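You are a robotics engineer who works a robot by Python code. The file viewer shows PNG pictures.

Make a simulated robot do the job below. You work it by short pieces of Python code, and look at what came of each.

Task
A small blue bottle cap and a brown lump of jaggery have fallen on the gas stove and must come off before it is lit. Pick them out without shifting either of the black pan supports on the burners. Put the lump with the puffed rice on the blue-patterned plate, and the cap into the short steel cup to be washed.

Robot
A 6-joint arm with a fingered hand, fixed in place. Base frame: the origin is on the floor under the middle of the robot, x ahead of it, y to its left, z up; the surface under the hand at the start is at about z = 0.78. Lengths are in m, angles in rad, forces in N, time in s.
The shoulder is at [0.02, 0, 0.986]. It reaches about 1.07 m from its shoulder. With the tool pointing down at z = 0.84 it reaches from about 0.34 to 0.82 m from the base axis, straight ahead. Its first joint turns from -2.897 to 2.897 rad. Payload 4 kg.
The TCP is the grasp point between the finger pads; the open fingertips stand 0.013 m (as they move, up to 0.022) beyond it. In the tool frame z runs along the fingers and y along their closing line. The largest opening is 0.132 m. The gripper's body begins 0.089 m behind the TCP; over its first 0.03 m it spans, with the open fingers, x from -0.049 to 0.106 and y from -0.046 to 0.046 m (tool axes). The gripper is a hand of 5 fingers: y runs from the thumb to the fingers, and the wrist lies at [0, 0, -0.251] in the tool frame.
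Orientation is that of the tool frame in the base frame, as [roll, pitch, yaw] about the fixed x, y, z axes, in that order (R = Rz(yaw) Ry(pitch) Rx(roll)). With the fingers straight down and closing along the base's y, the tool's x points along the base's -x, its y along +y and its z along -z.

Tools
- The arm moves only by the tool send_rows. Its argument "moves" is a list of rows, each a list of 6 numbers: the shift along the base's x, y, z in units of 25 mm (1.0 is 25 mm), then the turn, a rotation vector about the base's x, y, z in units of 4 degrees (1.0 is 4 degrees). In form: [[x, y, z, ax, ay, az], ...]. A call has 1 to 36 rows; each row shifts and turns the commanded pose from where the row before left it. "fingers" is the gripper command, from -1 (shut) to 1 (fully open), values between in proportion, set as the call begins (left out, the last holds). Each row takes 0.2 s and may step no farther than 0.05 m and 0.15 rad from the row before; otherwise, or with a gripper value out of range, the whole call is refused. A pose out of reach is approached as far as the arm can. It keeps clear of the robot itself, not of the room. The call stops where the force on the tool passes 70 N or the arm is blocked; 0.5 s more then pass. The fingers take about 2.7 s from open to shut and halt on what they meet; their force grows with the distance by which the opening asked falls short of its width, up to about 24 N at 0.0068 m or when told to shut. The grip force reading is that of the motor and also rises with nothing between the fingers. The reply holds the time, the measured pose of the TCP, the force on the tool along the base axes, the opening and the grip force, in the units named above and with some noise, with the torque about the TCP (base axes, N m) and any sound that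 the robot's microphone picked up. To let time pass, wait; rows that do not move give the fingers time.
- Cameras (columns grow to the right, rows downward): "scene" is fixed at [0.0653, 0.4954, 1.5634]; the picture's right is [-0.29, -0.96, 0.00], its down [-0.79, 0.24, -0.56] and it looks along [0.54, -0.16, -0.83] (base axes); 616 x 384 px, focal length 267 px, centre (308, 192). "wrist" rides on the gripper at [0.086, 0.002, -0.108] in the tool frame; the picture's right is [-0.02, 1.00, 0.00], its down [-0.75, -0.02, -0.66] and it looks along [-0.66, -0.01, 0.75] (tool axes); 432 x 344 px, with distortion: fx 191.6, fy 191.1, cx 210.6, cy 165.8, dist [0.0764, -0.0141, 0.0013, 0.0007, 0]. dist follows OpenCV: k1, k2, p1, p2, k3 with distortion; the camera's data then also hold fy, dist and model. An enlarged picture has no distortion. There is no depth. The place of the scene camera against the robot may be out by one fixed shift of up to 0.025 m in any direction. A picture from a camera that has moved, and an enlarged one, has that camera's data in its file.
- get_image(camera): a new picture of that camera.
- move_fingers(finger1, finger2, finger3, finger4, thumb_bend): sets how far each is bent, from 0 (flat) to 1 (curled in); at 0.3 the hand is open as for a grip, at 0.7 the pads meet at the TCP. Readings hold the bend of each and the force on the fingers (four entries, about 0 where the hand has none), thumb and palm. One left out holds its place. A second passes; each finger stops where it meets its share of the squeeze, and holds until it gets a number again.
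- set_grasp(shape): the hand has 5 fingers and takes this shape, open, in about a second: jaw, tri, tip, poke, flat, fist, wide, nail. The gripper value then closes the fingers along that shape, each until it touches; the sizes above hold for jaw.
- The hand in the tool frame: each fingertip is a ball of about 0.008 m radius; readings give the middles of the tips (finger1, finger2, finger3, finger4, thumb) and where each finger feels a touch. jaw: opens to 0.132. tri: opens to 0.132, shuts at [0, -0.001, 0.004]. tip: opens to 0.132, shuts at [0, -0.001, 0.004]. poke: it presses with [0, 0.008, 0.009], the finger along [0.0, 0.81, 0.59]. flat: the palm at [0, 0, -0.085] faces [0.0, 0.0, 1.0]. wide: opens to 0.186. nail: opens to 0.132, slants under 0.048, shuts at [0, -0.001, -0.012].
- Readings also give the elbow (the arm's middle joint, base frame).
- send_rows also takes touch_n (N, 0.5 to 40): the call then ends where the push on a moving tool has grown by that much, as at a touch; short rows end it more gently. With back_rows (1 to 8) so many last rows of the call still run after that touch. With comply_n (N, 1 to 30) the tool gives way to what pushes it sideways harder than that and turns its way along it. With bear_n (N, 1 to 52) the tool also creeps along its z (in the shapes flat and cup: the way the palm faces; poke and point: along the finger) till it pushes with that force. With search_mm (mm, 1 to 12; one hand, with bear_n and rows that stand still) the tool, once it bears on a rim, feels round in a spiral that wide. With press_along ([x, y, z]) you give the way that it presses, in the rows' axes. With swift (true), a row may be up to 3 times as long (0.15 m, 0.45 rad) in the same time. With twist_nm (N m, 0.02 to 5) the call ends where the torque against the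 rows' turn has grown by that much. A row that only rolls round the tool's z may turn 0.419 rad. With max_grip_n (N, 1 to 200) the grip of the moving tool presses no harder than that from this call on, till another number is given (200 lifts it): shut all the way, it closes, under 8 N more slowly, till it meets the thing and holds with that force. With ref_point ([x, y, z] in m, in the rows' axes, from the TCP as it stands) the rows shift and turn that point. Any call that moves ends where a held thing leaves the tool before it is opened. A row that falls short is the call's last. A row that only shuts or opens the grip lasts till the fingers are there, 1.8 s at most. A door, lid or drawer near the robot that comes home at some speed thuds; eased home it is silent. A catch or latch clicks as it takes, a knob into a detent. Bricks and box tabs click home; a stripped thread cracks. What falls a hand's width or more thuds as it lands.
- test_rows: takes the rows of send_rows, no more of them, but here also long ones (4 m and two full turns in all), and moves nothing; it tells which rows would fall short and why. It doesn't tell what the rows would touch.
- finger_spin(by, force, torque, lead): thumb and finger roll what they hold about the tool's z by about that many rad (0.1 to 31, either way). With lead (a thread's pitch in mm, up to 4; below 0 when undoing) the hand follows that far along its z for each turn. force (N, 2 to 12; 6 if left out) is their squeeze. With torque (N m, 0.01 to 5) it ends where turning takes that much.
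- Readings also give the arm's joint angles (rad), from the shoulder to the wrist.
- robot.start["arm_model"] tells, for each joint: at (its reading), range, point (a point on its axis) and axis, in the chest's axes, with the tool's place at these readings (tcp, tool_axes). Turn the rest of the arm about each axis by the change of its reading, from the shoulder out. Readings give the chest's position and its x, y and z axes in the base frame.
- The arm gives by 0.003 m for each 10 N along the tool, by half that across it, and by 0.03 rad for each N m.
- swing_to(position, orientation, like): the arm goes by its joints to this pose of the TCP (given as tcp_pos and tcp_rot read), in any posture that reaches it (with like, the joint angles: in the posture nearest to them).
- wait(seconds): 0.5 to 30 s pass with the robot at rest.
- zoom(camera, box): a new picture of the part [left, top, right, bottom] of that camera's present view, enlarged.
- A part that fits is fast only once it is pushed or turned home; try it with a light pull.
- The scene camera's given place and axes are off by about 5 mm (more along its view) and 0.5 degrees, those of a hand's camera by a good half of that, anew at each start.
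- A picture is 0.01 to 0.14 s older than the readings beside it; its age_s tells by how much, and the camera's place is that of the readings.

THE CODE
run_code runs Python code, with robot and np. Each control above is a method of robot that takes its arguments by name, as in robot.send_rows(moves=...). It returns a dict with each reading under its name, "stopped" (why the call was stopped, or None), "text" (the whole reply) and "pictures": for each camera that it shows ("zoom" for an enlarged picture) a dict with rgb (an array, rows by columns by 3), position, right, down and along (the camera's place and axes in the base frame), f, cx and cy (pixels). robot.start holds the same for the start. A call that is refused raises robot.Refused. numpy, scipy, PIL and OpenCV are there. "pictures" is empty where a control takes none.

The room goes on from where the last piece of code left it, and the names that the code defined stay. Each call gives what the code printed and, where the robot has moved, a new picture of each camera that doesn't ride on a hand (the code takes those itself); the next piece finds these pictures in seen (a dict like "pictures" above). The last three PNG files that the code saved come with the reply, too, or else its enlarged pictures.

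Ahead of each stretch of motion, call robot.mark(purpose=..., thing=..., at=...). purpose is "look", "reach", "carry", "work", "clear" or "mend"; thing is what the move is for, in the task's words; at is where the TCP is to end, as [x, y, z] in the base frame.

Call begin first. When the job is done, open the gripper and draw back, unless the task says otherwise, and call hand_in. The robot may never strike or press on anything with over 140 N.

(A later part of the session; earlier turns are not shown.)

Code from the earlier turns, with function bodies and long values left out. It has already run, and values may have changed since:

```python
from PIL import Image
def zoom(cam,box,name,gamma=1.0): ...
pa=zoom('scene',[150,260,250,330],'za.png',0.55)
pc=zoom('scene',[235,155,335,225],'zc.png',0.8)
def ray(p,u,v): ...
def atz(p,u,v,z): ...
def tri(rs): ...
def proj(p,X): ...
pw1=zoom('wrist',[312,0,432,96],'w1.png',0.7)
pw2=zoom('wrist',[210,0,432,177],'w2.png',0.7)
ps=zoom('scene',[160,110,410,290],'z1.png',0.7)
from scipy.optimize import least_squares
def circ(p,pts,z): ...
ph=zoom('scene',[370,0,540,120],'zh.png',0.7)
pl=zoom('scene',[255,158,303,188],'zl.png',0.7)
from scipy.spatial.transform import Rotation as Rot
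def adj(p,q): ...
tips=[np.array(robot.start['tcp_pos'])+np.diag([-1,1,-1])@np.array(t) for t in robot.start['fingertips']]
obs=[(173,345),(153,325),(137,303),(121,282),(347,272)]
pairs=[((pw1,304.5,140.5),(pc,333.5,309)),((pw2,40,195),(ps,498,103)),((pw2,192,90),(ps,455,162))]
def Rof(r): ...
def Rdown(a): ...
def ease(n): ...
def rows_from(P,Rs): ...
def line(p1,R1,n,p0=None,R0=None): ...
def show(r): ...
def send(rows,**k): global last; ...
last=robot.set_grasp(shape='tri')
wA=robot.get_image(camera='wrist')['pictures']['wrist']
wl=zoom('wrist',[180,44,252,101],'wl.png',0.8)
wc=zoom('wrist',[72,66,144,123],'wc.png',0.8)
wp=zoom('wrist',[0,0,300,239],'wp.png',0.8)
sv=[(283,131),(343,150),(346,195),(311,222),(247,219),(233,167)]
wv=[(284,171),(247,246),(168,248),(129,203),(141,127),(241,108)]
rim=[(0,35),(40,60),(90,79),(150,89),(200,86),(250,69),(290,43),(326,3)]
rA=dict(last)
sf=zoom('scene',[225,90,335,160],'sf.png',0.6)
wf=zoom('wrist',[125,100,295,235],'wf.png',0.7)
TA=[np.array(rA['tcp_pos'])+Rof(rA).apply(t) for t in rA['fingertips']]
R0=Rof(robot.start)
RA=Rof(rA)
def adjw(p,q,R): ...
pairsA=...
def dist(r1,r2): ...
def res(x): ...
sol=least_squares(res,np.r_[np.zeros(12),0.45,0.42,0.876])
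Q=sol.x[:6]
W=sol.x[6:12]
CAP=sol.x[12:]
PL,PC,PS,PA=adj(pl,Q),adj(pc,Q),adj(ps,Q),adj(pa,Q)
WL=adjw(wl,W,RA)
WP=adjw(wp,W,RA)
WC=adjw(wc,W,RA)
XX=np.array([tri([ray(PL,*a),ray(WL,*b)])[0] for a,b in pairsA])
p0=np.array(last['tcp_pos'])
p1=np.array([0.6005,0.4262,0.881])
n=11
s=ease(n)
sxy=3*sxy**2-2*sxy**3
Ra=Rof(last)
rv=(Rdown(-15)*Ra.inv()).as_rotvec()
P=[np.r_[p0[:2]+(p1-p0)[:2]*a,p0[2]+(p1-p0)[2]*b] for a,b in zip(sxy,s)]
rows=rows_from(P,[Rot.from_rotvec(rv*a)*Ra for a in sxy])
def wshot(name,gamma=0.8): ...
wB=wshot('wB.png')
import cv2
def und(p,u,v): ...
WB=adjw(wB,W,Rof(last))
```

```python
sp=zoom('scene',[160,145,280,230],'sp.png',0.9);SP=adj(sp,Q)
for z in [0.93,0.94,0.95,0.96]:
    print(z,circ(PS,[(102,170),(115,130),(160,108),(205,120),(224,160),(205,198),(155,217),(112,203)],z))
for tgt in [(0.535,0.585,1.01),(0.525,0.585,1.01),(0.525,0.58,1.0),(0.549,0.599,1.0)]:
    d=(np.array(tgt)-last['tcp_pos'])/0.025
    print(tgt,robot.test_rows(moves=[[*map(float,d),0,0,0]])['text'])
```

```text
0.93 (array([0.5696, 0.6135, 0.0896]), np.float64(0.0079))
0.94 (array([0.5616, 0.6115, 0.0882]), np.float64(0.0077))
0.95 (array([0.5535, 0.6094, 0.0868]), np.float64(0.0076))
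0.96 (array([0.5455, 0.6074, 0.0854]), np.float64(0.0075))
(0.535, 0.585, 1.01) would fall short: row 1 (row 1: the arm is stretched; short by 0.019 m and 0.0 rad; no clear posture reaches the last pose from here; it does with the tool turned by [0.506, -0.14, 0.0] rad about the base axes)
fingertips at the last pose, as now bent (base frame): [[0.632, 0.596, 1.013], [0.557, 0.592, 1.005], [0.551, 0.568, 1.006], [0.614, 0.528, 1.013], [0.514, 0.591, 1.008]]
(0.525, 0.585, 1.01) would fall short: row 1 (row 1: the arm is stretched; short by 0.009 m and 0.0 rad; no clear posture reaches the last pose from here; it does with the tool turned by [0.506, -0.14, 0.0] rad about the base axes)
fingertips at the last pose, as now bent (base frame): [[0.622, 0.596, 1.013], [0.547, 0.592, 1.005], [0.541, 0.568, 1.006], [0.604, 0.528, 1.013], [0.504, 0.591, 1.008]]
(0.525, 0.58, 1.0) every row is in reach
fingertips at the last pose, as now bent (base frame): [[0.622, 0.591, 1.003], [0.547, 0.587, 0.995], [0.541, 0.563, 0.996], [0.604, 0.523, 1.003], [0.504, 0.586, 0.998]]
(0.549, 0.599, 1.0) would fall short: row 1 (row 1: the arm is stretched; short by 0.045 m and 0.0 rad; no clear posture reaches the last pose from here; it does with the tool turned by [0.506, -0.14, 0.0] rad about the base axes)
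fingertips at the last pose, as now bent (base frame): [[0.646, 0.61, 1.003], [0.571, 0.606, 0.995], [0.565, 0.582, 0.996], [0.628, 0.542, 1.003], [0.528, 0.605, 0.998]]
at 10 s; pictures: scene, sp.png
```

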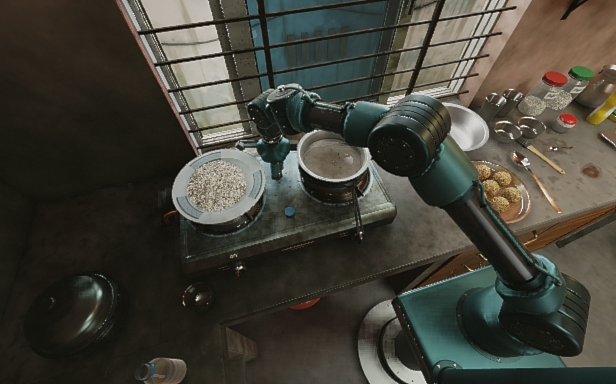

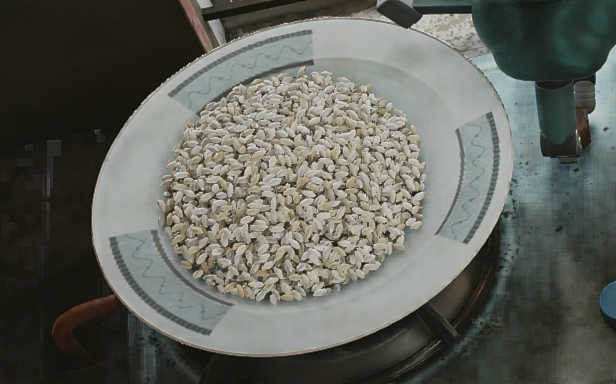

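```python
def bez(C,n):
    from math import comb
    C=np.array(C,float);m=len(C)-1;t=np.linspace(0,1,400)
    B=sum(comb(m,i)*np.outer(t**i*(1-t)**(m-i),C[i]) for i in range(m+1))
    L=np.r_[0,np.cumsum(np.linalg.norm(np.diff(B,axis=0),axis=1))];s=ease(n)
    return np.array([np.interp(s*L[-1],L,B[:,k]) for k in range(3)]).T,s
def sm(s,a,b):
    k=np.clip((s-a)/(b-a),0,1);return 3*k**2-2*k**3
def lean(deg,d):
    d=np.array([d[0],d[1],0.]);d/=np.linalg.norm(d)
    return Rot.from_rotvec(np.radians(deg)*np.cross([0,0,-1.],d))
p0=np.array(last['tcp_pos']);Ra=Rof(last)
tgt=np.array([0.538,0.588,1.008]);Rt=lean(8,tgt)*Rdown(-15)
P,s=bez([p0,p0+[0,0,0.10],p0+[0,-0.005,0.17],[0.58,0.47,1.04],[0.545,0.57,1.035],tgt],16)
rv=(Rt*Ra.inv()).as_rotvec();Rs=[Rot.from_rotvec(rv*k)*Ra for k in sm(s,0.35,0.9)]
for p in P:print(p.round(3),round(np.linalg.norm(p[:2]-[0.549,0.599]),3))
rows=rows_from(P,Rs);tr=robot.test_rows(moves=rows)['text'];print(tr)
if tr.startswith('every'):
    robot.mark(purpose='carry',thing='lump of jaggery',at=[0.538,0.588,0.975])
    send(rows)
    wD=wshot('wD.png');rD=dict(last)
    sD=zoom('scene',[160,130,280,215],'sD.png',0.9)
```

```text
[0.601 0.426 0.881] 0.18
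[0.601 0.426 0.887] 0.18
[0.601 0.426 0.897] 0.18
[0.601 0.426 0.911] 0.18
[0.6   0.426 0.93 ] 0.18
[0.6   0.427 0.951] 0.179
[0.599 0.43  0.976] 0.176
[0.595 0.438 1.001] 0.168
[0.588 0.455 1.022] 0.149
[0.578 0.479 1.031] 0.124
[0.569 0.504 1.033] 0.097
[0.56  0.527 1.031] 0.073
[0.553 0.547 1.028] 0.052
[0.547 0.564 1.023] 0.035
[0.542 0.576 1.018] 0.024
[0.539 0.584 1.012] 0.018
[0.538 0.588 1.008] 0.016
every row is in reach
fingertips at the last pose, as now bent (base frame): [[0.634, 0.597, 1.021], [0.561, 0.595, 1.006], [0.555, 0.572, 1.004], [0.616, 0.53, 1.013], [0.517, 0.594, 1.005]]
t: 13.6
tcp_pos: [0.5387, 0.5875, 1.0099]
tcp_rot: [3.075, -0.124, 1.313]
contact_force: [-0.1, -0.2, -0.6]
moment: [-0.02, -0.01, -0.02]
finger_gap: 0.0233
gripper_force: 7.3
shape: tri
bend: [0.26, 0.63, 0.64, 0.26, 0.62]
finger forces: [0.1, 3.3, 3.7, 0.1, 6.9, 0.0]
fingertips: [[0.0347, 0.0784, 0.0046], [0.0124, 0.019, 0.0049], [-0.0119, 0.0179, 0.0049], [-0.034, 0.0782, 0.0038], [0.0, -0.0229, 0.003]]
touch: [-, [0.008, 0.0148, 0.0047], [-0.0091, 0.0133, 0.0045], -, [0.0001, -0.0169, 0.0033]]
joint angles: [-0.85, 0.941, 0.0, 0.639, 0.016, 1.422, 1.096]
elbow: [0.2791, 0.2953, 1.2224]
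joints allow a turn about the tool's z of: [1.92, -4.014]
chest position: [0.0002, 0.0013, 0.9854]
chest axes: [[1.0, 0.0, 0.0], [0.0, 1.0, 0.0], [0.0, 0.0, 1.0]]
at 14 s; pictures: scene, wD.png, sD.png
```

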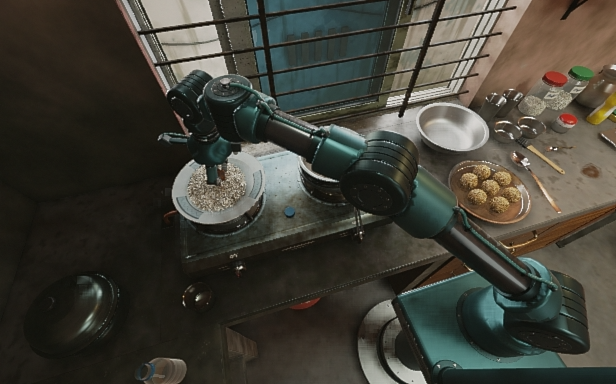

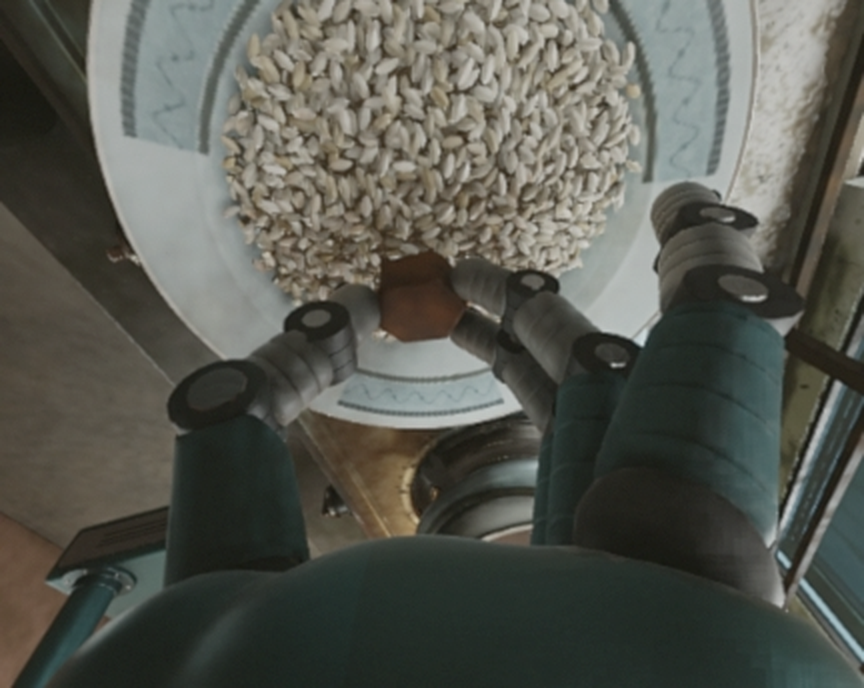

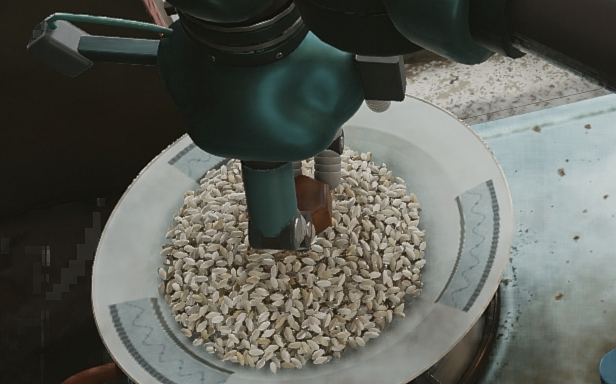

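```python
WD=adjw(wD,W,Rof(rD))
def projv(p,X):
    d=X-p['position'];z=d@p['along'];x=d@p['right']/z;y=d@p['down']/z
    if 'dist' in p:
        k1,k2,p1,p2,_=p['dist'];r2=x*x+y*y;g=1+k1*r2+k2*r2*r2
        x,y=x*g+2*p1*x*y+p2*(r2+2*x*x),y*g+p1*(r2+2*y*y)+2*p2*x*y
    return (p['cx']+p['f']*x).astype(np.float32),(p['cy']+p.get('fy',p['f'])*y).astype(np.float32)
def ortho(p,c,h,z,st=0.0005):
    g=np.arange(-h,h+1e-9,st);X=np.stack([*np.meshgrid(c[0]+g,c[1]+g,indexing='ij'),np.full((len(g),len(g)),z)],-1)
    u,v=projv(p,X);return cv2.remap(cv2.cvtColor(p['rgb'],cv2.COLOR_RGB2GRAY),u,v,cv2.INTER_LINEAR)
for c in [(0.54,0.595),(0.55,0.61),(0.52,0.60),(0.58,0.60),(0.50,0.60),(0.55,0.64)]:
    best=[]
    for z in np.arange(0.935,0.995,0.002):
        a=ortho(WD,c,0.014,z);b=ortho(SP,c,0.018,z)
        m=cv2.matchTemplate(b,a,cv2.TM_CCOEFF_NORMED);i=np.unravel_index(m.argmax(),m.shape)
        best.append((round(float(m.max()),2),round(float(z),3),(int(i[0])-8,int(i[1])-8)))
    print(c,sorted(best)[::-1][:5])
```

```text
(0.54, 0.595) [(0.28, 0.941, (6, -4)), (0.27, 0.943, (3, -5)), (0.26, 0.939, (8, -2)), (0.25, 0.945, (-1, -6)), (0.24, 0.947, (-6, -6))]
(0.55, 0.61) [(0.39, 0.973, (8, 5)), (0.38, 0.975, (6, 4)), (0.35, 0.981, (-8, -6)), (0.35, 0.979, (-4, -3)), (0.35, 0.977, (0, 0))]
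(0.52, 0.6) [(0.2, 0.969, (6, 4)), (0.19, 0.973, (-2, 0)), (0.19, 0.971, (2, 2)), (0.19, 0.935, (-7, -2)), (0.18, 0.967, (8, 5))]
(0.58, 0.6) [(0.33, 0.969, (8, 5)), (0.32, 0.971, (5, 2)), (0.3, 0.973, (2, 0)), (0.28, 0.979, (-6, -7)), (0.28, 0.977, (-4, -5))]
(0.5, 0.6) [(0.34, 0.963, (7, 5)), (0.29, 0.965, (2, 2)), (0.27, 0.961, (8, 6)), (0.27, 0.949, (-6, -8)), (0.26, 0.947, (-2, -7))]
(0.55, 0.64) [(0.36, 0.975, (0, 1)), (0.36, 0.973, (4, 3)), (0.36, 0.971, (7, 4)), (0.35, 0.979, (-6, -2)), (0.35, 0.977, (-3, 0))]
at 14 s; pictures: none, as the robot has not moved
```

```python
robot.mark(purpose='carry',thing='lump of jaggery',at=[0.539,0.588,0.985])
send([[0,0,-0.16,0,0,0]]*3+[[0,0,-0.1,0,0,0]]*12,touch_n=1.2)
wE=wshot('wE.png')
sE=zoom('scene',[160,130,280,215],'sE.png',0.9)
```

```text
t: 17.1
tcp_pos: [0.538, 0.589, 0.9678]
tcp_rot: [3.075, -0.124, 1.313]
contact_force: [0.5, 0.7, -0.6]
moment: [-0.02, 0.0, -0.02]
finger_gap: 0.0233
gripper_force: 7.5
shape: tri
bend: [0.26, 0.63, 0.64, 0.26, 0.62]
finger forces: [0.1, 3.4, 3.7, 0.0, 7.0, 0.0]
fingertips: [[0.0347, 0.0784, 0.0046], [0.0124, 0.019, 0.0049], [-0.0119, 0.0179, 0.0049], [-0.034, 0.0782, 0.0038], [0.0, -0.0229, 0.003]]
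touch: [-, [0.007, 0.0139, 0.0054], [-0.0091, 0.013, 0.0049], -, [-0.0011, -0.0158, 0.0028]]
joint angles: [-0.85, 0.934, 0.0, 0.77, 0.007, 1.299, 1.105]
elbow: [0.2777, 0.2905, 1.2239]
joints allow a turn about the tool's z of: [1.92, -4.014]
chest position: [0.0002, 0.0013, 0.9854]
chest axes: [[1.0, 0.0, 0.0], [0.0, 1.0, 0.0], [0.0, 0.0, 1.0]]
at 18 s; pictures: scene, wE.png, sE.png
```

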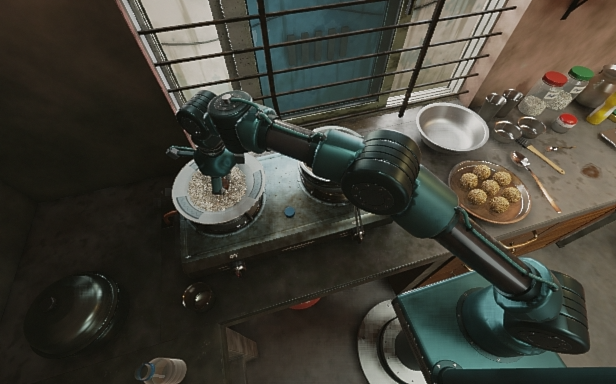

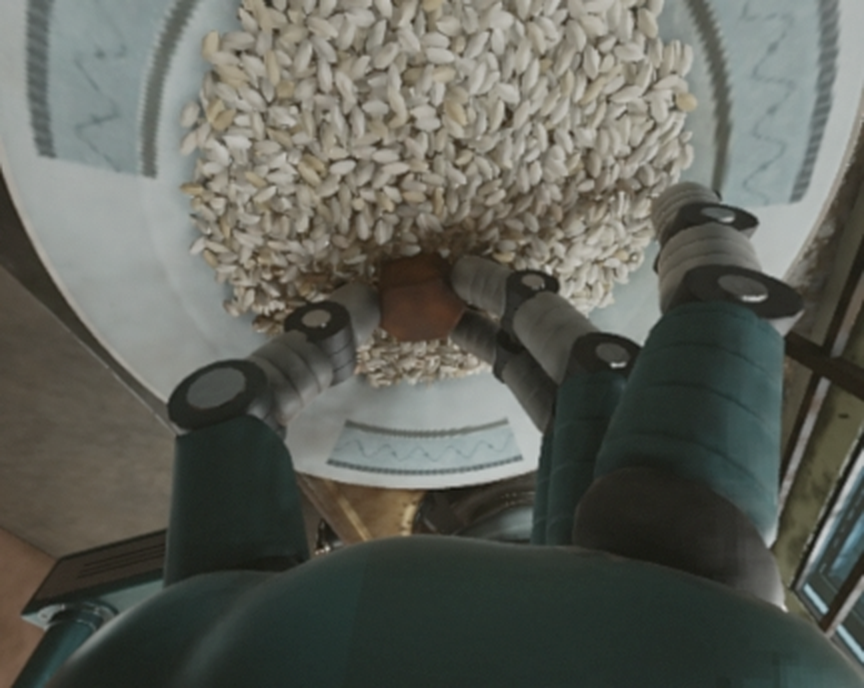

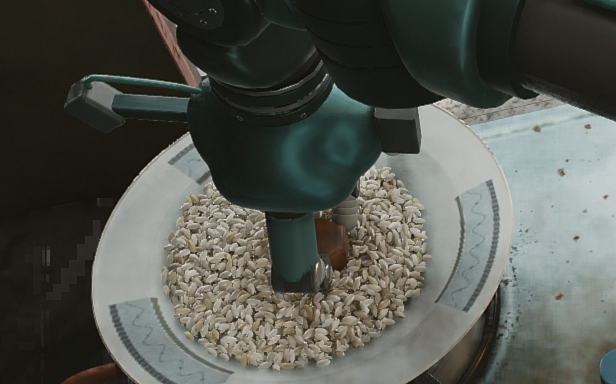

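```python
robot.mark(purpose='carry',thing='lump of jaggery',at=[0.538,0.589,0.956])
send([[0,0,-0.08,0,0,0]]*9,touch_n=1.2)
wE=wshot('wE.png')
sE2=zoom('scene',[160,130,280,215],'sE.png',0.9)
```

```text
t: 20.0
tcp_pos: [0.5397, 0.587, 0.9561]
tcp_rot: [3.075, -0.124, 1.313]
contact_force: [0.6, -0.1, 0.2]
moment: [-0.01, 0.01, -0.01]
finger_gap: 0.0232
gripper_force: 8.5
shape: tri
bend: [0.26, 0.63, 0.64, 0.26, 0.62]
finger forces: [0.0, 3.8, 4.1, 0.4, 7.7, 0.0]
fingertips: [[0.0347, 0.0784, 0.0046], [0.0124, 0.019, 0.0049], [-0.0119, 0.0179, 0.0049], [-0.034, 0.0782, 0.0038], [0.0, -0.0229, 0.003]]
touch: [-, [0.0079, 0.0153, 0.0052], [-0.0091, 0.0133, 0.005], [-0.0382, 0.0859, 0.0085], [-0.0009, -0.0152, 0.0025]]
joint angles: [-0.85, 0.935, 0.0, 0.798, 0.01, 1.267, 1.101]
elbow: [0.2777, 0.2905, 1.2239]
joints allow a turn about the tool's z of: [1.92, -4.014]
chest position: [0.0002, 0.0013, 0.9854]
chest axes: [[1.0, 0.0, 0.0], [0.0, 1.0, 0.0], [0.0, 0.0, 1.0]]
stopped in row 8: the force on the tool changed by as much as was asked; the commanded pose now lies on the row's line, as far along as the tool got
at 21 s; pictures: scene, wE.png, sE.png
```

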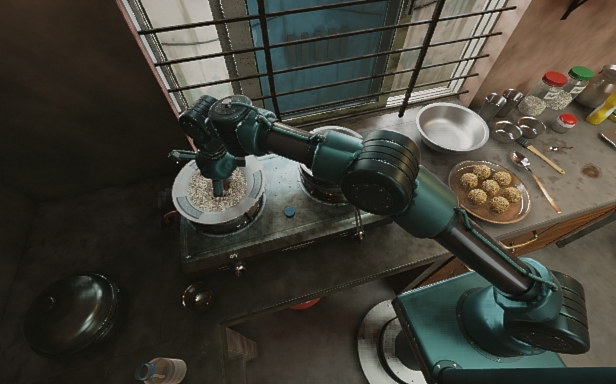

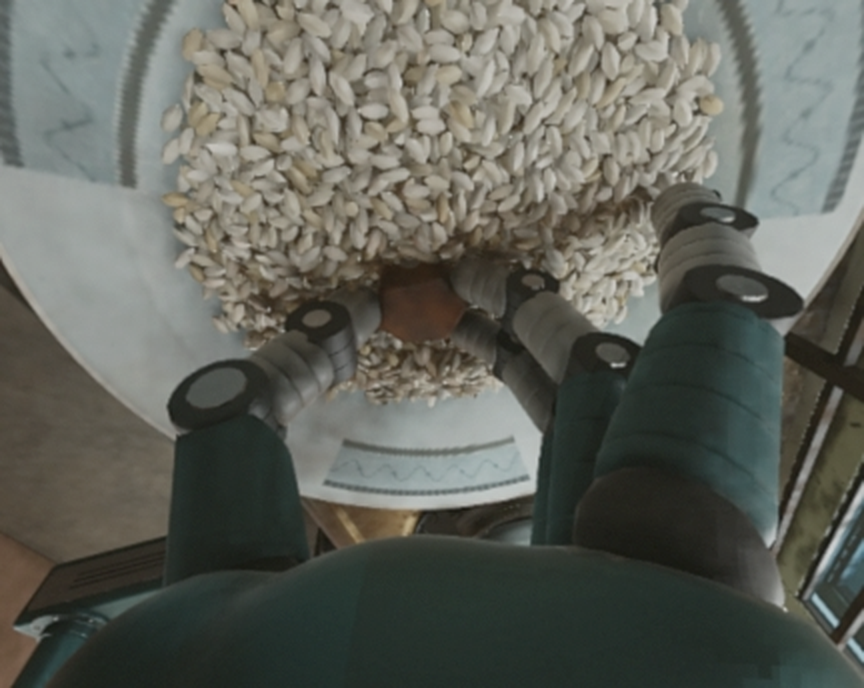

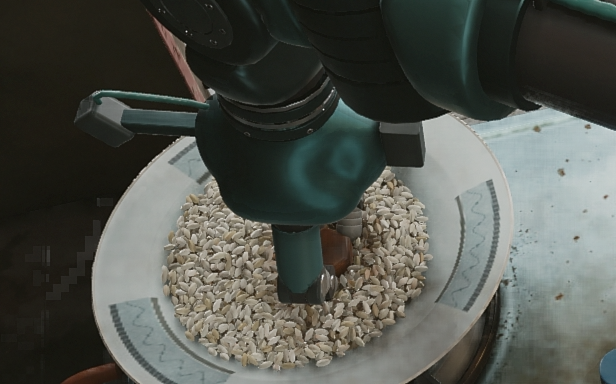

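```python
robot.mark(purpose='clear',thing='lump of jaggery',at=[0.535,0.583,1.02])
last=robot.move_fingers(finger2=0.56,finger3=0.56,thumb_bend=0.55);print(last['text'])
wF=wshot('wF.png')
```

```text
t: 22.2
tcp_pos: [0.5397, 0.587, 0.9562]
tcp_rot: [3.077, -0.125, 1.312]
contact_force: [0.3, 0.2, 0.3]
mean force: [-0.2, -0.11, 0.26]
moment: [-0.03, -0.02, 0.03]
finger_gap: 0.1021
gripper_force: 0.1
shape: fingers
bend: [0.26, 0.57, 0.57, 0.26, 0.56]
finger forces: [0.0, 0.0, 0.0, 0.2, 0.1, 0.0]
fingertips: [[0.0347, 0.0784, 0.0046], [0.0122, 0.0287, 0.0066], [-0.0114, 0.0291, 0.0059], [-0.034, 0.0782, 0.0038], [-0.0006, -0.0335, 0.0031]]
joint angles: [-0.85, 0.935, 0.0, 0.798, 0.009, 1.267, 1.103]
elbow: [0.2753, 0.2931, 1.2216]
chest position: [0.0002, 0.0013, 0.9854]
chest axes: [[1.0, 0.0, 0.0], [0.0, 1.0, 0.0], [0.0, 0.0, 1.0]]
at 22 s; pictures: scene, wF.png
```

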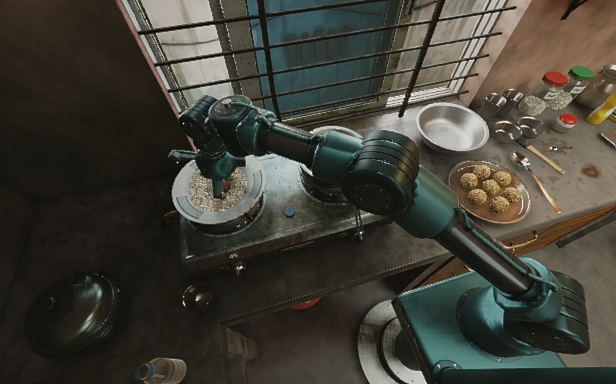

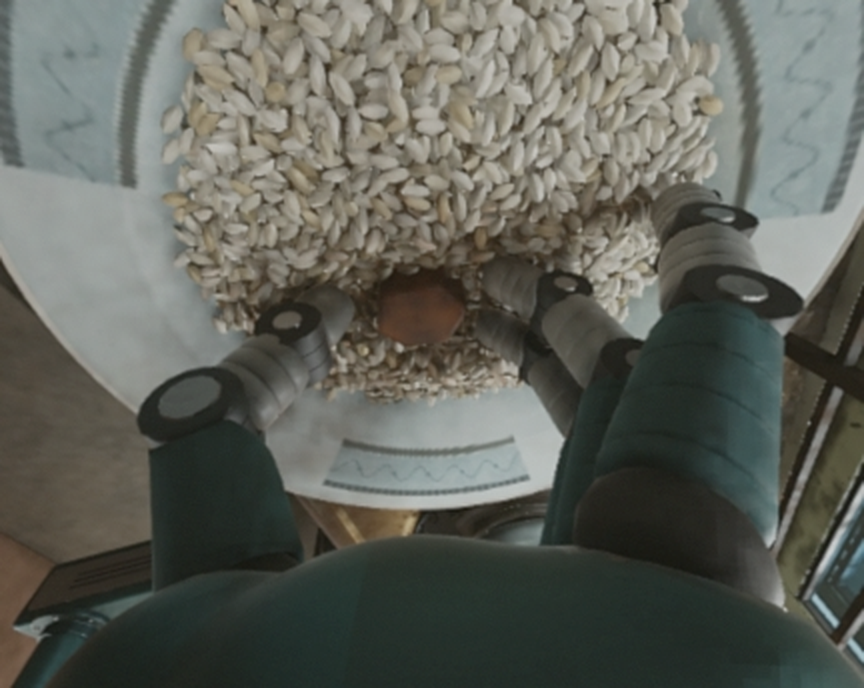

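```python
WA=adjw(wA,W,RA);WB=adjw(wB,W,Rot.from_euler('xyz',[3.14,-0.001,1.314]))
pcen=np.array([0.557,0.255]);lcen=np.array([0.549,0.599])
for z in [0.866,0.875]:
  for u,v in [(330,272),(370,250),(420,243),(470,250),(487,250)]:
    X=atz(WA,*und(wA,u/2,v/2),z);print('ring',z,X.round(3),np.linalg.norm(X[:2]-pcen).round(3))
for u,v in [(447,218),(470,187)]:
    X=atz(PC,u,v,0.875);print('pan prong',X.round(3),np.linalg.norm(X[:2]-pcen).round(3))
for u,v in [(132,362),(186,230),(170,300)]:
    X=atz(PC,u,v,0.872);print('plate support',X.round(3),np.linalg.norm(X[:2]-lcen).round(3))
for u,v in [(92,325),(88,240),(300,272),(543,205)]:
    print('stove edge',atz(PS,u,v,0.86).round(3))
print('stove foot',atz(PA,275,105,0.79).round(3),atz(PA,225,75,0.80).round(3))
print('knob',[atz(PA,515,75,z).round(3) for z in (0.81,0.83)])
for z in [0.82,0.83,0.84]:
    print('cup rim',z,circ(PA,[(215,222),(240,155),(305,121),(355,142),(370,180),(350,238),(280,279),(232,263)],z))
for z in [0.78,0.785]:
    print('cup floor',z,circ(PA,[(278,235),(290,200),(320,175),(350,168),(285,268)],z),circ(PA,[(385,185),(394,215),(380,255),(355,280),(325,288)],z))
print('bottle',atz(adj(robot.start['pictures']['scene'],Q),175,370,0.78))
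```

```text
ring 0.866 [0.501 0.343 0.866] 0.104
ring 0.866 [0.54  0.357 0.866] 0.103
ring 0.866 [0.581 0.355 0.866] 0.103
ring 0.866 [0.619 0.341 0.866] 0.106
ring 0.866 [0.632 0.338 0.866] 0.112
ring 0.875 [0.505 0.348 0.875] 0.107
ring 0.875 [0.542 0.361 0.875] 0.107
ring 0.875 [0.582 0.36  0.875] 0.108
ring 0.875 [0.619 0.346 0.875] 0.11
ring 0.875 [0.632 0.343 0.875] 0.116
pan prong [0.49  0.348 0.875] 0.114
pan prong [0.507 0.329 0.875] 0.089
plate support [0.452 0.536 0.872] 0.116
plate support [0.527 0.492 0.872] 0.109
plate support [0.484 0.51  0.872] 0.111
stove edge [0.387 0.741 0.86 ]
stove edge [0.514 0.742 0.86 ]
stove edge [0.382 0.468 0.86 ]
stove edge [0.383 0.105 0.86 ]
stove foot [0.36 0.74 0.79] [0.379 0.761 0.8  ]
knob [array([0.332, 0.612, 0.81 ]), array([0.324, 0.609, 0.83 ])]
cup rim 0.82 (array([0.2989, 0.7243, 0.0371]), np.float64(0.0004))
cup rim 0.83 (array([0.2956, 0.7211, 0.0366]), np.float64(0.0004))
cup rim 0.84 (array([0.2924, 0.7179, 0.0361]), np.float64(0.0004))
cup floor 0.78 (array([0.2916, 0.717 , 0.0289]), np.float64(0.0003)) (array([0.2917, 0.7169, 0.0295]), np.float64(0.0004))
cup floor 0.785 (array([0.2901, 0.7155, 0.0287]), np.float64(0.0003)) (array([0.2902, 0.7154, 0.0293]), np.float64(0.0004))
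bottle [0.14881248 0.80062063 0.78      ]
at 22 s; pictures: none, as the robot has not moved
```

```python
def handpts(tipsT):
    pts=[]
    for i,t in enumerate(tipsT):
        t=np.array(t)
        b=np.array([t[0],0.035,-0.085]) if i<4 else np.array([0,-0.035,-0.085])
        for k in np.linspace(0,1,7):
            bul=np.array([0,(0.018 if i<4 else -0.022),0])*np.sin(np.pi*k)*(0.4 if i in(0,3) else 1)
            pts.append((*(t+(b-t)*k+bul),0.009+0.004*k))
    pts+=[(0.092,0,-0.115,0.018),(0,0,-0.135,0.055),(-0.07,0,-0.15,0.02)]
    return np.array(pts)
def dcyl(X,c,r,z0,z1):
    a=np.linalg.norm(X[:,:2]-c,axis=1)-r;b=np.maximum(X[:,2]-z1,z0-X[:,2])
    return np.hypot(np.maximum(a,0),np.maximum(b,0))+np.minimum(np.maximum(a,b),0)
def clear(P,Rs,tipsT):
    H=handpts(tipsT)
    for p,R in zip(P,Rs):
        X=p+R.apply(H[:,:3])
        print(p.round(3),'pan %.3f plate %.3f ring %.3f'%((dcyl(X,pcen,0.112,0.86,0.972)-H[:,3]).min(),(dcyl(X,lcen,0.13,0.94,0.961)-H[:,3]).min(),(dcyl(X,lcen,0.116,0.86,0.94)-H[:,3]).min()))
p0=np.array(last['tcp_pos']);Ra=Rof(last)
tgt=np.array([0.425,0.425,0.965]);Rt=Rdown(-4)
P,s=bez([p0,p0+[-0.004,-0.004,0.07],p0+[-0.02,-0.02,0.10],[0.44,0.47,1.05],[0.415,0.425,1.03],tgt],15)
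rv=(Rt*Ra.inv()).as_rotvec();Rs=[Rot.from_rotvec(rv*k)*Ra for k in sm(s,0.2,0.8)]
clear(P,Rs,last['fingertips'])
rows=rows_from(P,Rs);tr=robot.test_rows(moves=rows)['text'];print(tr)
P2,s2=bez([tgt,[0.428,0.425,0.93],[0.45,0.425,0.92],[0.45,0.425,0.879]],8)
clear(P2,[Rt]*9,last['fingertips'])
```

```text
[0.54  0.587 0.956] pan 0.159 plate -0.019 ring 0.002
[0.539 0.587 0.962] pan 0.159 plate -0.013 ring 0.008
[0.538 0.586 0.973] pan 0.159 plate -0.002 ring 0.019
[0.536 0.583 0.988] pan 0.158 plate 0.013 ring 0.034
[0.53  0.577 1.006] pan 0.154 plate 0.031 ring 0.052
[0.52  0.564 1.023] pan 0.145 plate 0.047 ring 0.068
[0.504 0.546 1.034] pan 0.132 plate 0.058 ring 0.079
[0.487 0.524 1.039] pan 0.117 plate 0.063 ring 0.084
[0.469 0.501 1.039] pan 0.101 plate 0.063 ring 0.085
[0.453 0.478 1.035] pan 0.084 plate 0.059 ring 0.081
[0.439 0.458 1.026] pan 0.067 plate 0.052 ring 0.073
[0.429 0.441 1.013] pan 0.048 plate 0.038 ring 0.062
[0.424 0.431 0.997] pan 0.033 plate 0.026 ring 0.051
[0.423 0.426 0.982] pan 0.024 plate 0.017 ring 0.042
[0.424 0.425 0.971] pan 0.022 plate 0.013 ring 0.035
[0.425 0.425 0.965] pan 0.021 plate 0.012 ring 0.032
every row is in reach
fingertips at the last pose, as now bent (base frame): [[0.505, 0.455, 0.961], [0.455, 0.436, 0.959], [0.453, 0.412, 0.96], [0.5, 0.385, 0.961], [0.39, 0.428, 0.962]]
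[0.425 0.425 0.965] pan 0.021 plate 0.012 ring 0.032
[0.426 0.425 0.96 ] pan 0.021 plate 0.012 ring 0.029
[0.428 0.425 0.951] pan 0.020 plate 0.011 ring 0.026
[0.432 0.425 0.937] pan 0.019 plate 0.010 ring 0.024
[0.439 0.425 0.923] pan 0.016 plate 0.009 ring 0.023
[0.446 0.425 0.907] pan 0.014 plate 0.008 ring 0.021
[0.449 0.425 0.894] pan 0.014 plate 0.008 ring 0.021
[0.45  0.425 0.884] pan 0.013 plate 0.007 ring 0.020
[0.45  0.425 0.879] pan 0.013 plate 0.008 ring 0.020
at 25 s; pictures: scene
```

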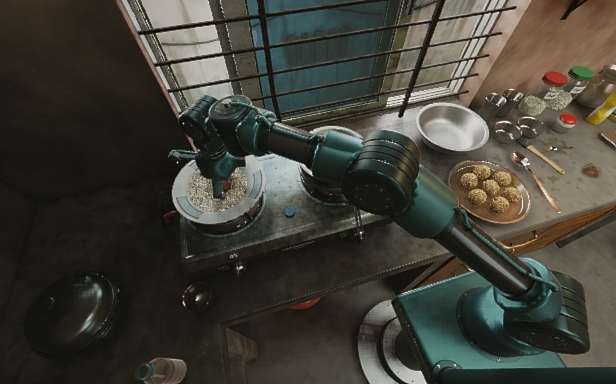

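```python
Rt=Rdown(-6)
rv=(Rt*Ra.inv()).as_rotvec();Rs=[Rot.from_rotvec(rv*k)*Ra for k in sm(s,0.2,0.8)]
robot.mark(purpose='reach',thing='blue bottle cap',at=[0.45,0.425,0.879])
send(rows_from(P,Rs))
rG=dict(last);wG=wshot('wG.png')
sG=zoom('scene',[160,145,280,230],'sG.png',0.9)
u,v=projv(wG,np.array([[0.45,0.425,0.876]]));u,v=int(u[0]),int(v[0])
wc2=zoom('wrist',[u-36,v-28,u+36,v+29],'wc2.png',0.8)
```

```text
t: 28.7
tcp_pos: [0.4238, 0.4249, 0.9654]
tcp_rot: [3.137, -0.004, 1.463]
contact_force: [0.1, -0.1, 0.5]
moment: [0.01, 0.01, 0.0]
finger_gap: 0.103
gripper_force: 0.1
shape: fingers
bend: [0.26, 0.56, 0.56, 0.26, 0.55]
finger forces: [0.1, 0.0, 0.1, 0.0, 0.0, 0.0]
fingertips: [[0.0347, 0.0784, 0.0046], [0.0123, 0.031, 0.0061], [-0.0125, 0.0301, 0.0049], [-0.034, 0.0782, 0.0038], [0.0002, -0.0357, 0.003]]
joint angles: [-0.812, 0.51, 0.0, 1.593, 0.0, 1.033, 0.918]
elbow: [0.1963, 0.1857, 1.3621]
joints allow a turn about the tool's z of: [2.094, -3.84]
chest position: [0.0002, 0.0013, 0.9854]
chest axes: [[1.0, 0.0, 0.0], [0.0, 1.0, 0.0], [0.0, 0.0, 1.0]]
at 29 s; pictures: scene, wG.png, sG.png, wc2.png
```

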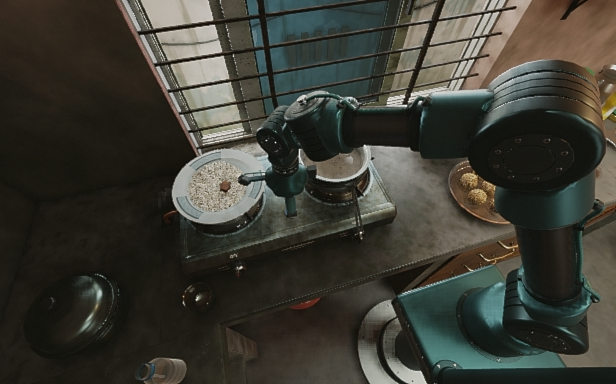

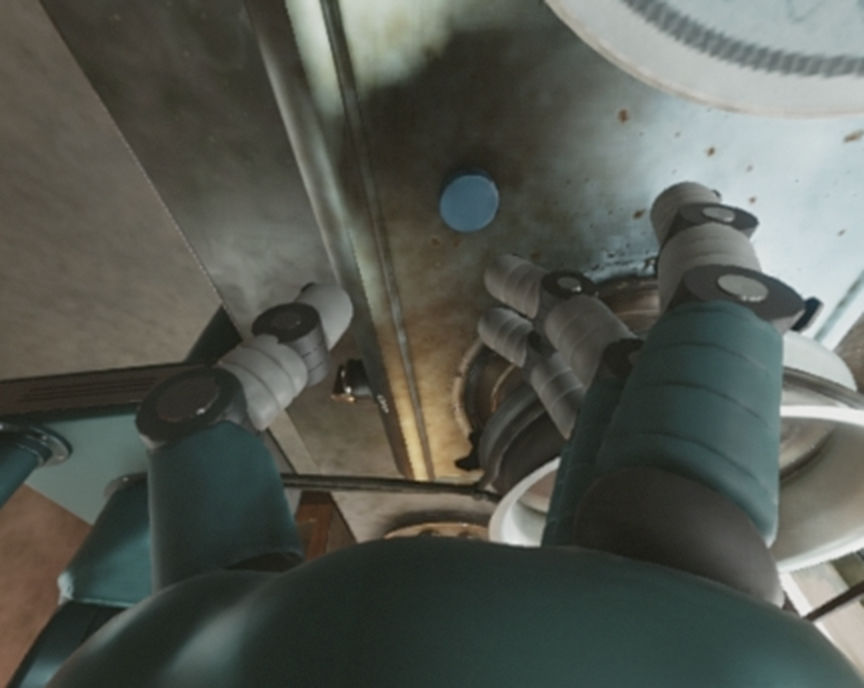

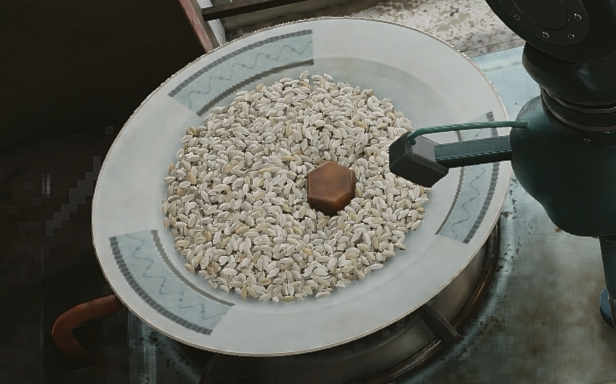

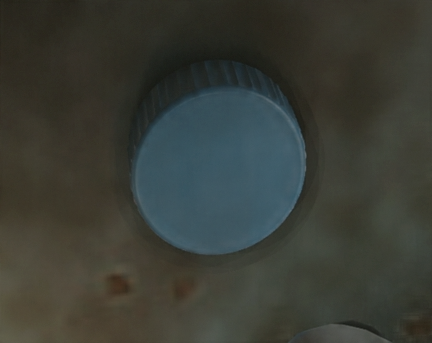

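```python
WC2=adjw(wc2,W,Rof(rG))
print(tri([ray(WC2,220,171),ray(WC,203,179),ray(adjw(pw1,W,R0),304.5,140.5),ray(PC,333.5,309)]))
print(tri([ray(WC2,220,171),ray(WC,203,179)]))
print('spot',tri([ray(WC2,118,286),ray(WC,207,274)]),tri([ray(WC2,185,289),ray(WC,260,273)]))
print(circ(WC2,[(134,185),(160,118),(225,87),(285,112),(305,160),(285,217),(215,254),(155,232)],0.876))
```

```text
(array([0.44991162, 0.42498819, 0.87596576]), [np.float64(0.0005223299750501726), np.float64(0.0002214499017672658), np.float64(0.000331150784862834), np.float64(0.0002845566438007242)])
(array([0.45012885, 0.42527572, 0.87640954]), [np.float64(0.00033264193341458933), np.float64(0.0003326419334146892)])
spot (array([0.42986703, 0.39874361, 0.8634493 ]), [np.float64(0.00016810380801140975), np.float64(0.00016810380801138164)]) (array([0.44312936, 0.39623753, 0.86314954]), [np.float64(0.0001599138587688507), np.float64(0.00015991385876873752)])
(array([0.45  , 0.4248, 0.015 ]), np.float64(0.0003))
at 29 s; pictures: none, as the robot has not moved
```

```python
p0=np.array(last['tcp_pos']);Ra=Rof(last)
Rt=lean(3,[np.cos(np.radians(-6)),np.sin(np.radians(-6))])*Rdown(-6)
P,s=bez([p0,[0.428,0.425,0.93],[0.4495,0.425,0.925],[0.4495,0.425,0.8775]],10)
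rv=(Rt*Ra.inv()).as_rotvec();Rs=[Rot.from_rotvec(rv*k)*Ra for k in sm(s,0.0,0.7)]
clear(P,Rs,last['fingertips'])
robot.mark(purpose='reach',thing='blue bottle cap',at=[0.4495,0.425,0.8775])
send(rows_from(P,Rs))
wH=wshot('wH.png')
```

```text
[0.424 0.425 0.965] pan 0.020 plate 0.015 ring 0.035
[0.424 0.425 0.962] pan 0.020 plate 0.015 ring 0.033
[0.426 0.425 0.955] pan 0.019 plate 0.015 ring 0.030
[0.429 0.425 0.946] pan 0.018 plate 0.014 ring 0.028
[0.434 0.425 0.935] pan 0.016 plate 0.012 ring 0.027
[0.44  0.425 0.922] pan 0.014 plate 0.011 ring 0.025
[0.445 0.425 0.91 ] pan 0.012 plate 0.010 ring 0.024
[0.448 0.425 0.898] pan 0.012 plate 0.009 ring 0.023
[0.449 0.425 0.888] pan 0.011 plate 0.010 ring 0.023
[0.449 0.425 0.881] pan 0.011 plate 0.010 ring 0.023
[0.45  0.425 0.878] pan 0.011 plate 0.010 ring 0.023
t: 31.5
tcp_pos: [0.4503, 0.4255, 0.8785]
tcp_rot: [3.093, 0.007, 1.467]
contact_force: [0.3, -1.0, 3.4]
moment: [-0.01, 0.18, 0.03]
finger_gap: 0.1028
gripper_force: 1.4
shape: fingers
bend: [0.26, 0.56, 0.56, 0.26, 0.55]
finger forces: [0.1, 0.1, 0.0, 0.0, 3.3, 0.0]
fingertips: [[0.0347, 0.0784, 0.0046], [0.0123, 0.031, 0.0061], [-0.0125, 0.0301, 0.0049], [-0.034, 0.0782, 0.0038], [0.0002, -0.0357, 0.003]]
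touch: [-, -, -, -, [0.0033, -0.0391, 0.0142]]
joint angles: [-0.808, 0.628, 0.0, 1.646, 0.065, 0.841, 0.862]
elbow: [0.2271, 0.2177, 1.329]
joints allow a turn about the tool's z of: [2.094, -3.84]
chest position: [0.0002, 0.0013, 0.9854]
chest axes: [[1.0, 0.0, 0.0], [0.0, 1.0, 0.0], [0.0, 0.0, 1.0]]
at 32 s; pictures: scene, wH.png
```

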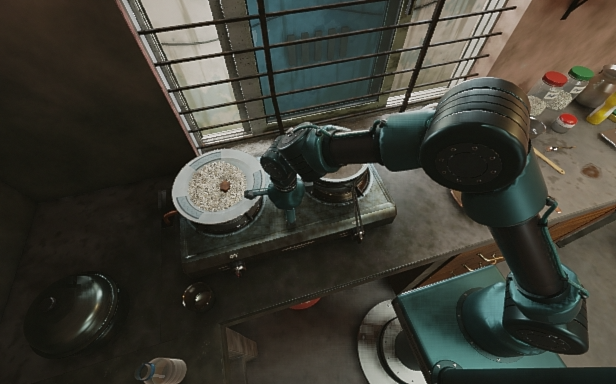

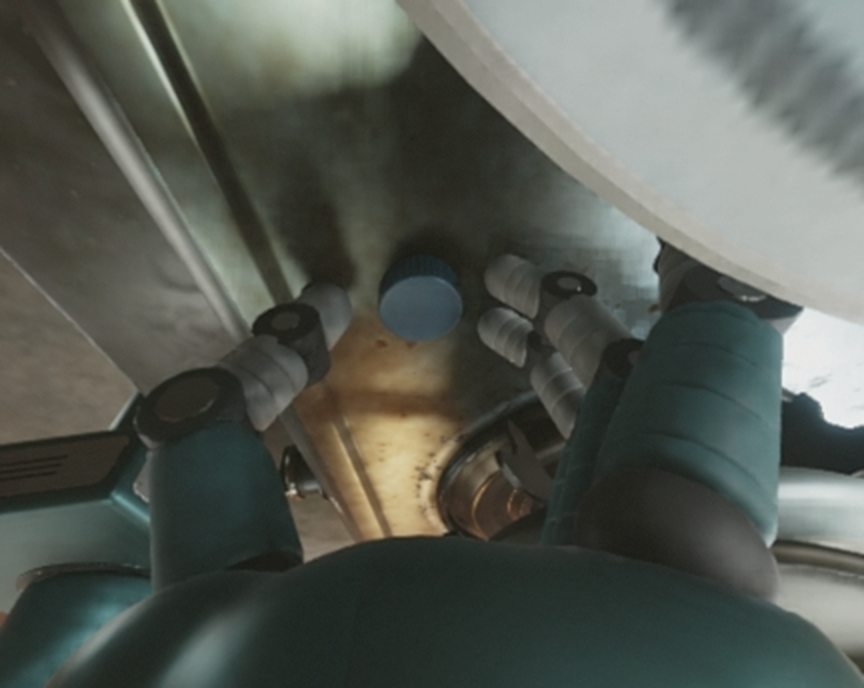

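```python
send([[0,0,0.035,0,0,0],[0]*6,[0]*6],fingers=-1,max_grip_n=7)
wI=wshot('wI.png')
```

```text
t: 36.7
tcp_pos: [0.4485, 0.4248, 0.8774]
tcp_rot: [3.098, 0.007, 1.468]
contact_force: [-1.5, 0.8, 4.3]
mean force: [-2.16, 0.0, 4.49]
moment: [0.04, 0.17, 0.01]
finger_gap: 0.0256
gripper_force: 0.0
shape: tri
bend: [0.02, 0.65, 0.65, 0.02, 0.59]
finger forces: [0.0, 0.0, 0.0, 0.0, 4.1, 0.0]
fingertips: [[0.0353, 0.1007, -0.0097], [0.0116, 0.0151, 0.0065], [-0.0123, 0.018, 0.0051], [-0.0353, 0.1008, -0.0099], [0.0006, -0.0296, 0.0034]]
touch: [-, -, -, -, [0.0031, -0.0334, 0.0142]]
joint angles: [-0.806, 0.628, 0.0, 1.646, 0.059, 0.845, 0.864]
elbow: [0.2279, 0.2177, 1.3324]
joints allow a turn about the tool's z of: [2.094, -3.84]
chest position: [0.0001, 0.0013, 0.9854]
chest axes: [[1.0, 0.0, 0.0001], [0.0, 1.0, 0.0], [-0.0001, 0.0, 1.0]]
at 37 s; pictures: scene, wI.png
```

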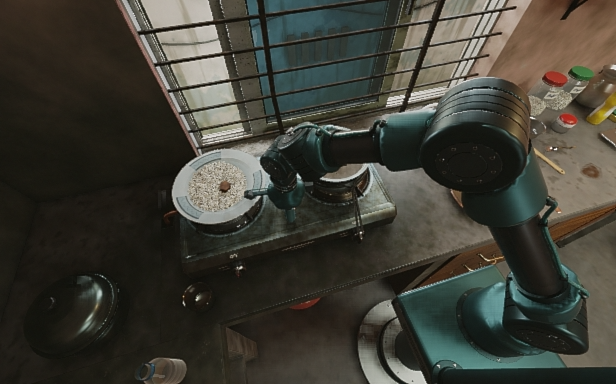

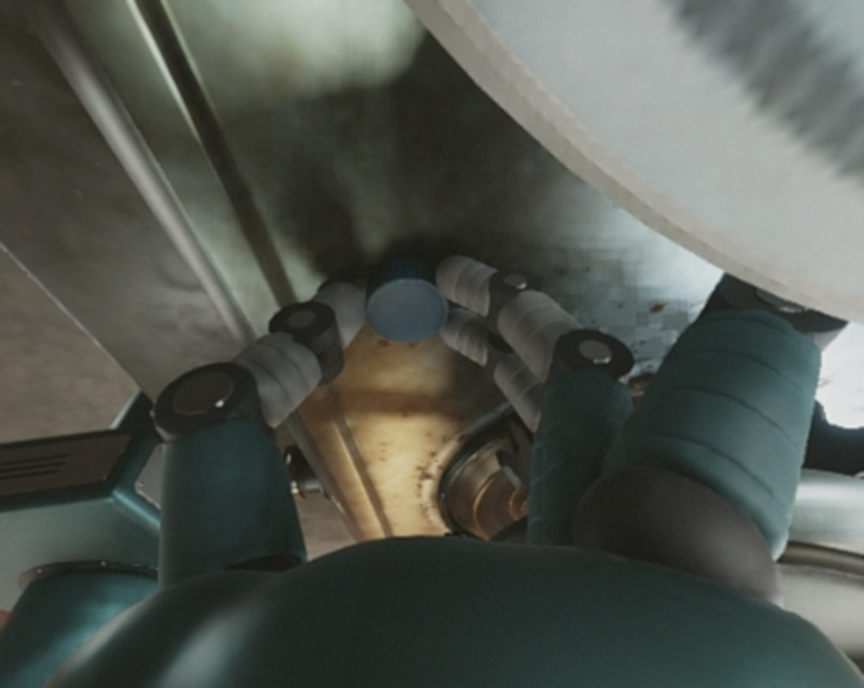

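```python
send([[0,0,0.08,0,0,0],[0]*6,[0]*6,[0]*6],fingers=-1)
wI=wshot('wI.png')
```

```text
t: 39.7
tcp_pos: [0.4498, 0.4263, 0.8787]
tcp_rot: [3.09, 0.007, 1.466]
contact_force: [-0.2, 0.2, -0.2]
mean force: [0.11, 0.08, 0.06]
moment: [-0.01, -0.04, 0.03]
finger_gap: 0.0223
gripper_force: 7.2
shape: tri
bend: [0.18, 0.68, 0.67, 0.18, 0.59]
finger forces: [0.1, 3.4, 3.6, 0.0, 6.6, 0.0]
fingertips: [[0.0354, 0.085, 0.0007], [0.0124, 0.0114, 0.0047], [-0.0119, 0.0148, 0.0049], [-0.0345, 0.0842, 0.001], [0.0001, -0.0282, 0.0027]]
touch: [-, [0.0083, 0.0066, 0.0056], [-0.0093, 0.0081, 0.0048], -, [0.0, -0.0206, 0.004]]
joint angles: [-0.808, 0.627, 0.0, 1.646, 0.066, 0.843, 0.862]
elbow: [0.2255, 0.2173, 1.3306]
joints allow a turn about the tool's z of: [2.094, -3.84]
chest position: [0.0002, 0.0013, 0.9854]
chest axes: [[1.0, 0.0, 0.0], [0.0, 1.0, 0.0], [0.0, 0.0, 1.0]]
at 40 s; pictures: scene, wI.png
```

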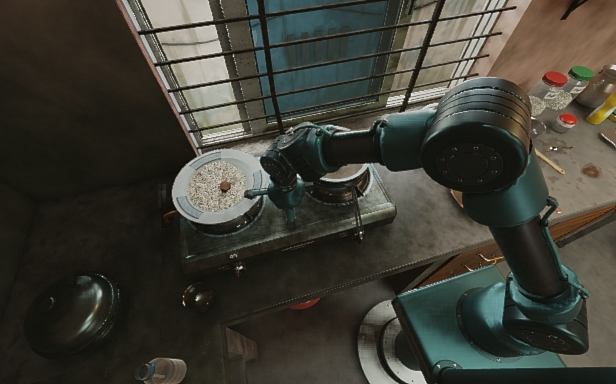

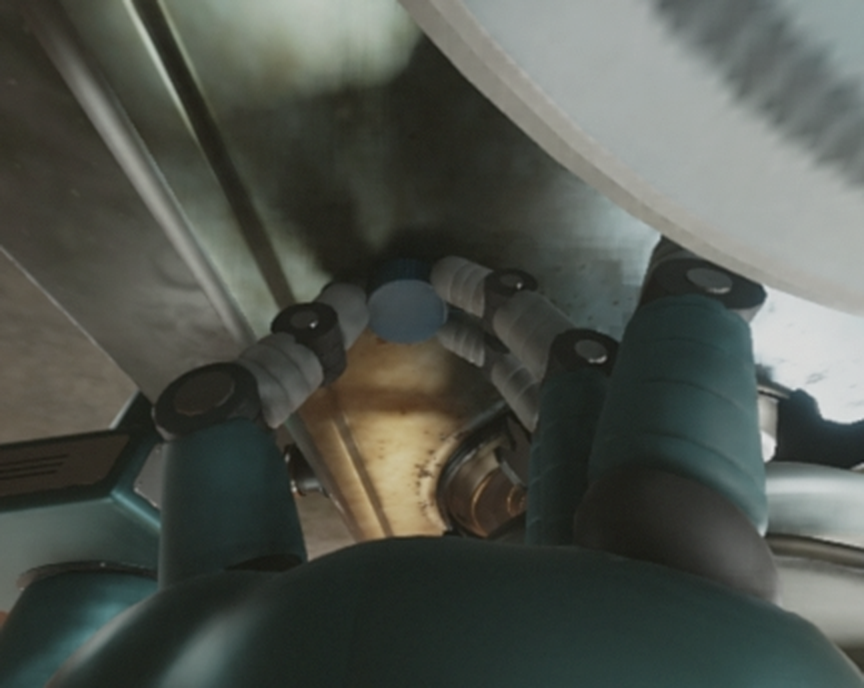

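```python
p0=np.array(last['tcp_pos']);Ra=Rof(last)
Rt=Rdown(85);CUP=np.array([0.2917,0.717,0.842])
off=Rt.apply([-0.001,-0.0055,0]);tgt=np.r_[CUP[:2]-off[:2],0.895]
P,s=bez([p0,p0+[-0.002,0,0.05],[0.41,0.424,0.96],[0.37,0.43,1.05],[0.29,0.60,1.03],tgt+[0,0,0.10],tgt],24)
rv=(Rt*Ra.inv()).as_rotvec();Rs=[Rot.from_rotvec(rv*k)*Ra for k in (0.5*sm(s,0.24,0.95)+0.5*np.clip((s-0.24)/0.71,0,1))]
tp=[list(t) for t in last['fingertips']]
clear(P,Rs,tp)
rows=rows_from(P,Rs);print(np.abs(np.array(rows)).max(0));print(robot.test_rows(moves=rows)['text'])
```

```text
[0.45  0.426 0.879] pan 0.010 plate 0.007 ring 0.020
[0.449 0.426 0.884] pan 0.010 plate 0.007 ring 0.020
[0.448 0.426 0.892] pan 0.010 plate 0.007 ring 0.021
[0.445 0.426 0.904] pan 0.011 plate 0.007 ring 0.021
[0.44  0.427 0.917] pan 0.013 plate 0.008 ring 0.022
[0.432 0.429 0.932] pan 0.017 plate 0.008 ring 0.022
[0.421 0.433 0.948] pan 0.025 plate 0.006 ring 0.022
[0.408 0.441 0.965] pan 0.038 plate 0.004 ring 0.029
[0.394 0.455 0.98 ] pan 0.059 plate 0.013 ring 0.038
[0.378 0.473 0.992] pan 0.089 plate 0.025 ring 0.047
[0.364 0.495 1.001] pan 0.124 plate 0.034 ring 0.055
[0.35  0.52  1.007] pan 0.163 plate 0.039 ring 0.061
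[0.337 0.547 1.009] pan 0.205 plate 0.041 ring 0.063
[0.326 0.574 1.007] pan 0.248 plate 0.039 ring 0.063
[0.316 0.601 1.003] pan 0.283 plate 0.040 ring 0.065
[0.308 0.627 0.996] pan 0.303 plate 0.052 ring 0.076
[0.302 0.651 0.987] pan 0.323 plate 0.074 ring 0.095
[0.297 0.673 0.976] pan 0.341 plate 0.097 ring 0.116
[0.294 0.691 0.962] pan 0.352 plate 0.117 ring 0.135
[0.293 0.704 0.948] pan 0.360 plate 0.128 ring 0.144
[0.292 0.714 0.933] pan 0.366 plate 0.129 ring 0.147
[0.291 0.719 0.92 ] pan 0.369 plate 0.121 ring 0.145
[0.291 0.722 0.909] pan 0.371 plate 0.114 ring 0.139
[0.291 0.722 0.9  ] pan 0.372 plate 0.108 ring 0.133
[0.291 0.723 0.895] pan 0.372 plate 0.104 ring 0.129
[0.60411542 1.09691998 0.65379278 0.0470636  0.07598616 2.44821316]
every row is in reach
fingertips at the last pose, as now bent (base frame): [[0.264, 0.81, 0.895], [0.28, 0.735, 0.891], [0.305, 0.735, 0.891], [0.334, 0.803, 0.894], [0.289, 0.694, 0.893]]
at 40 s; pictures: scene
```

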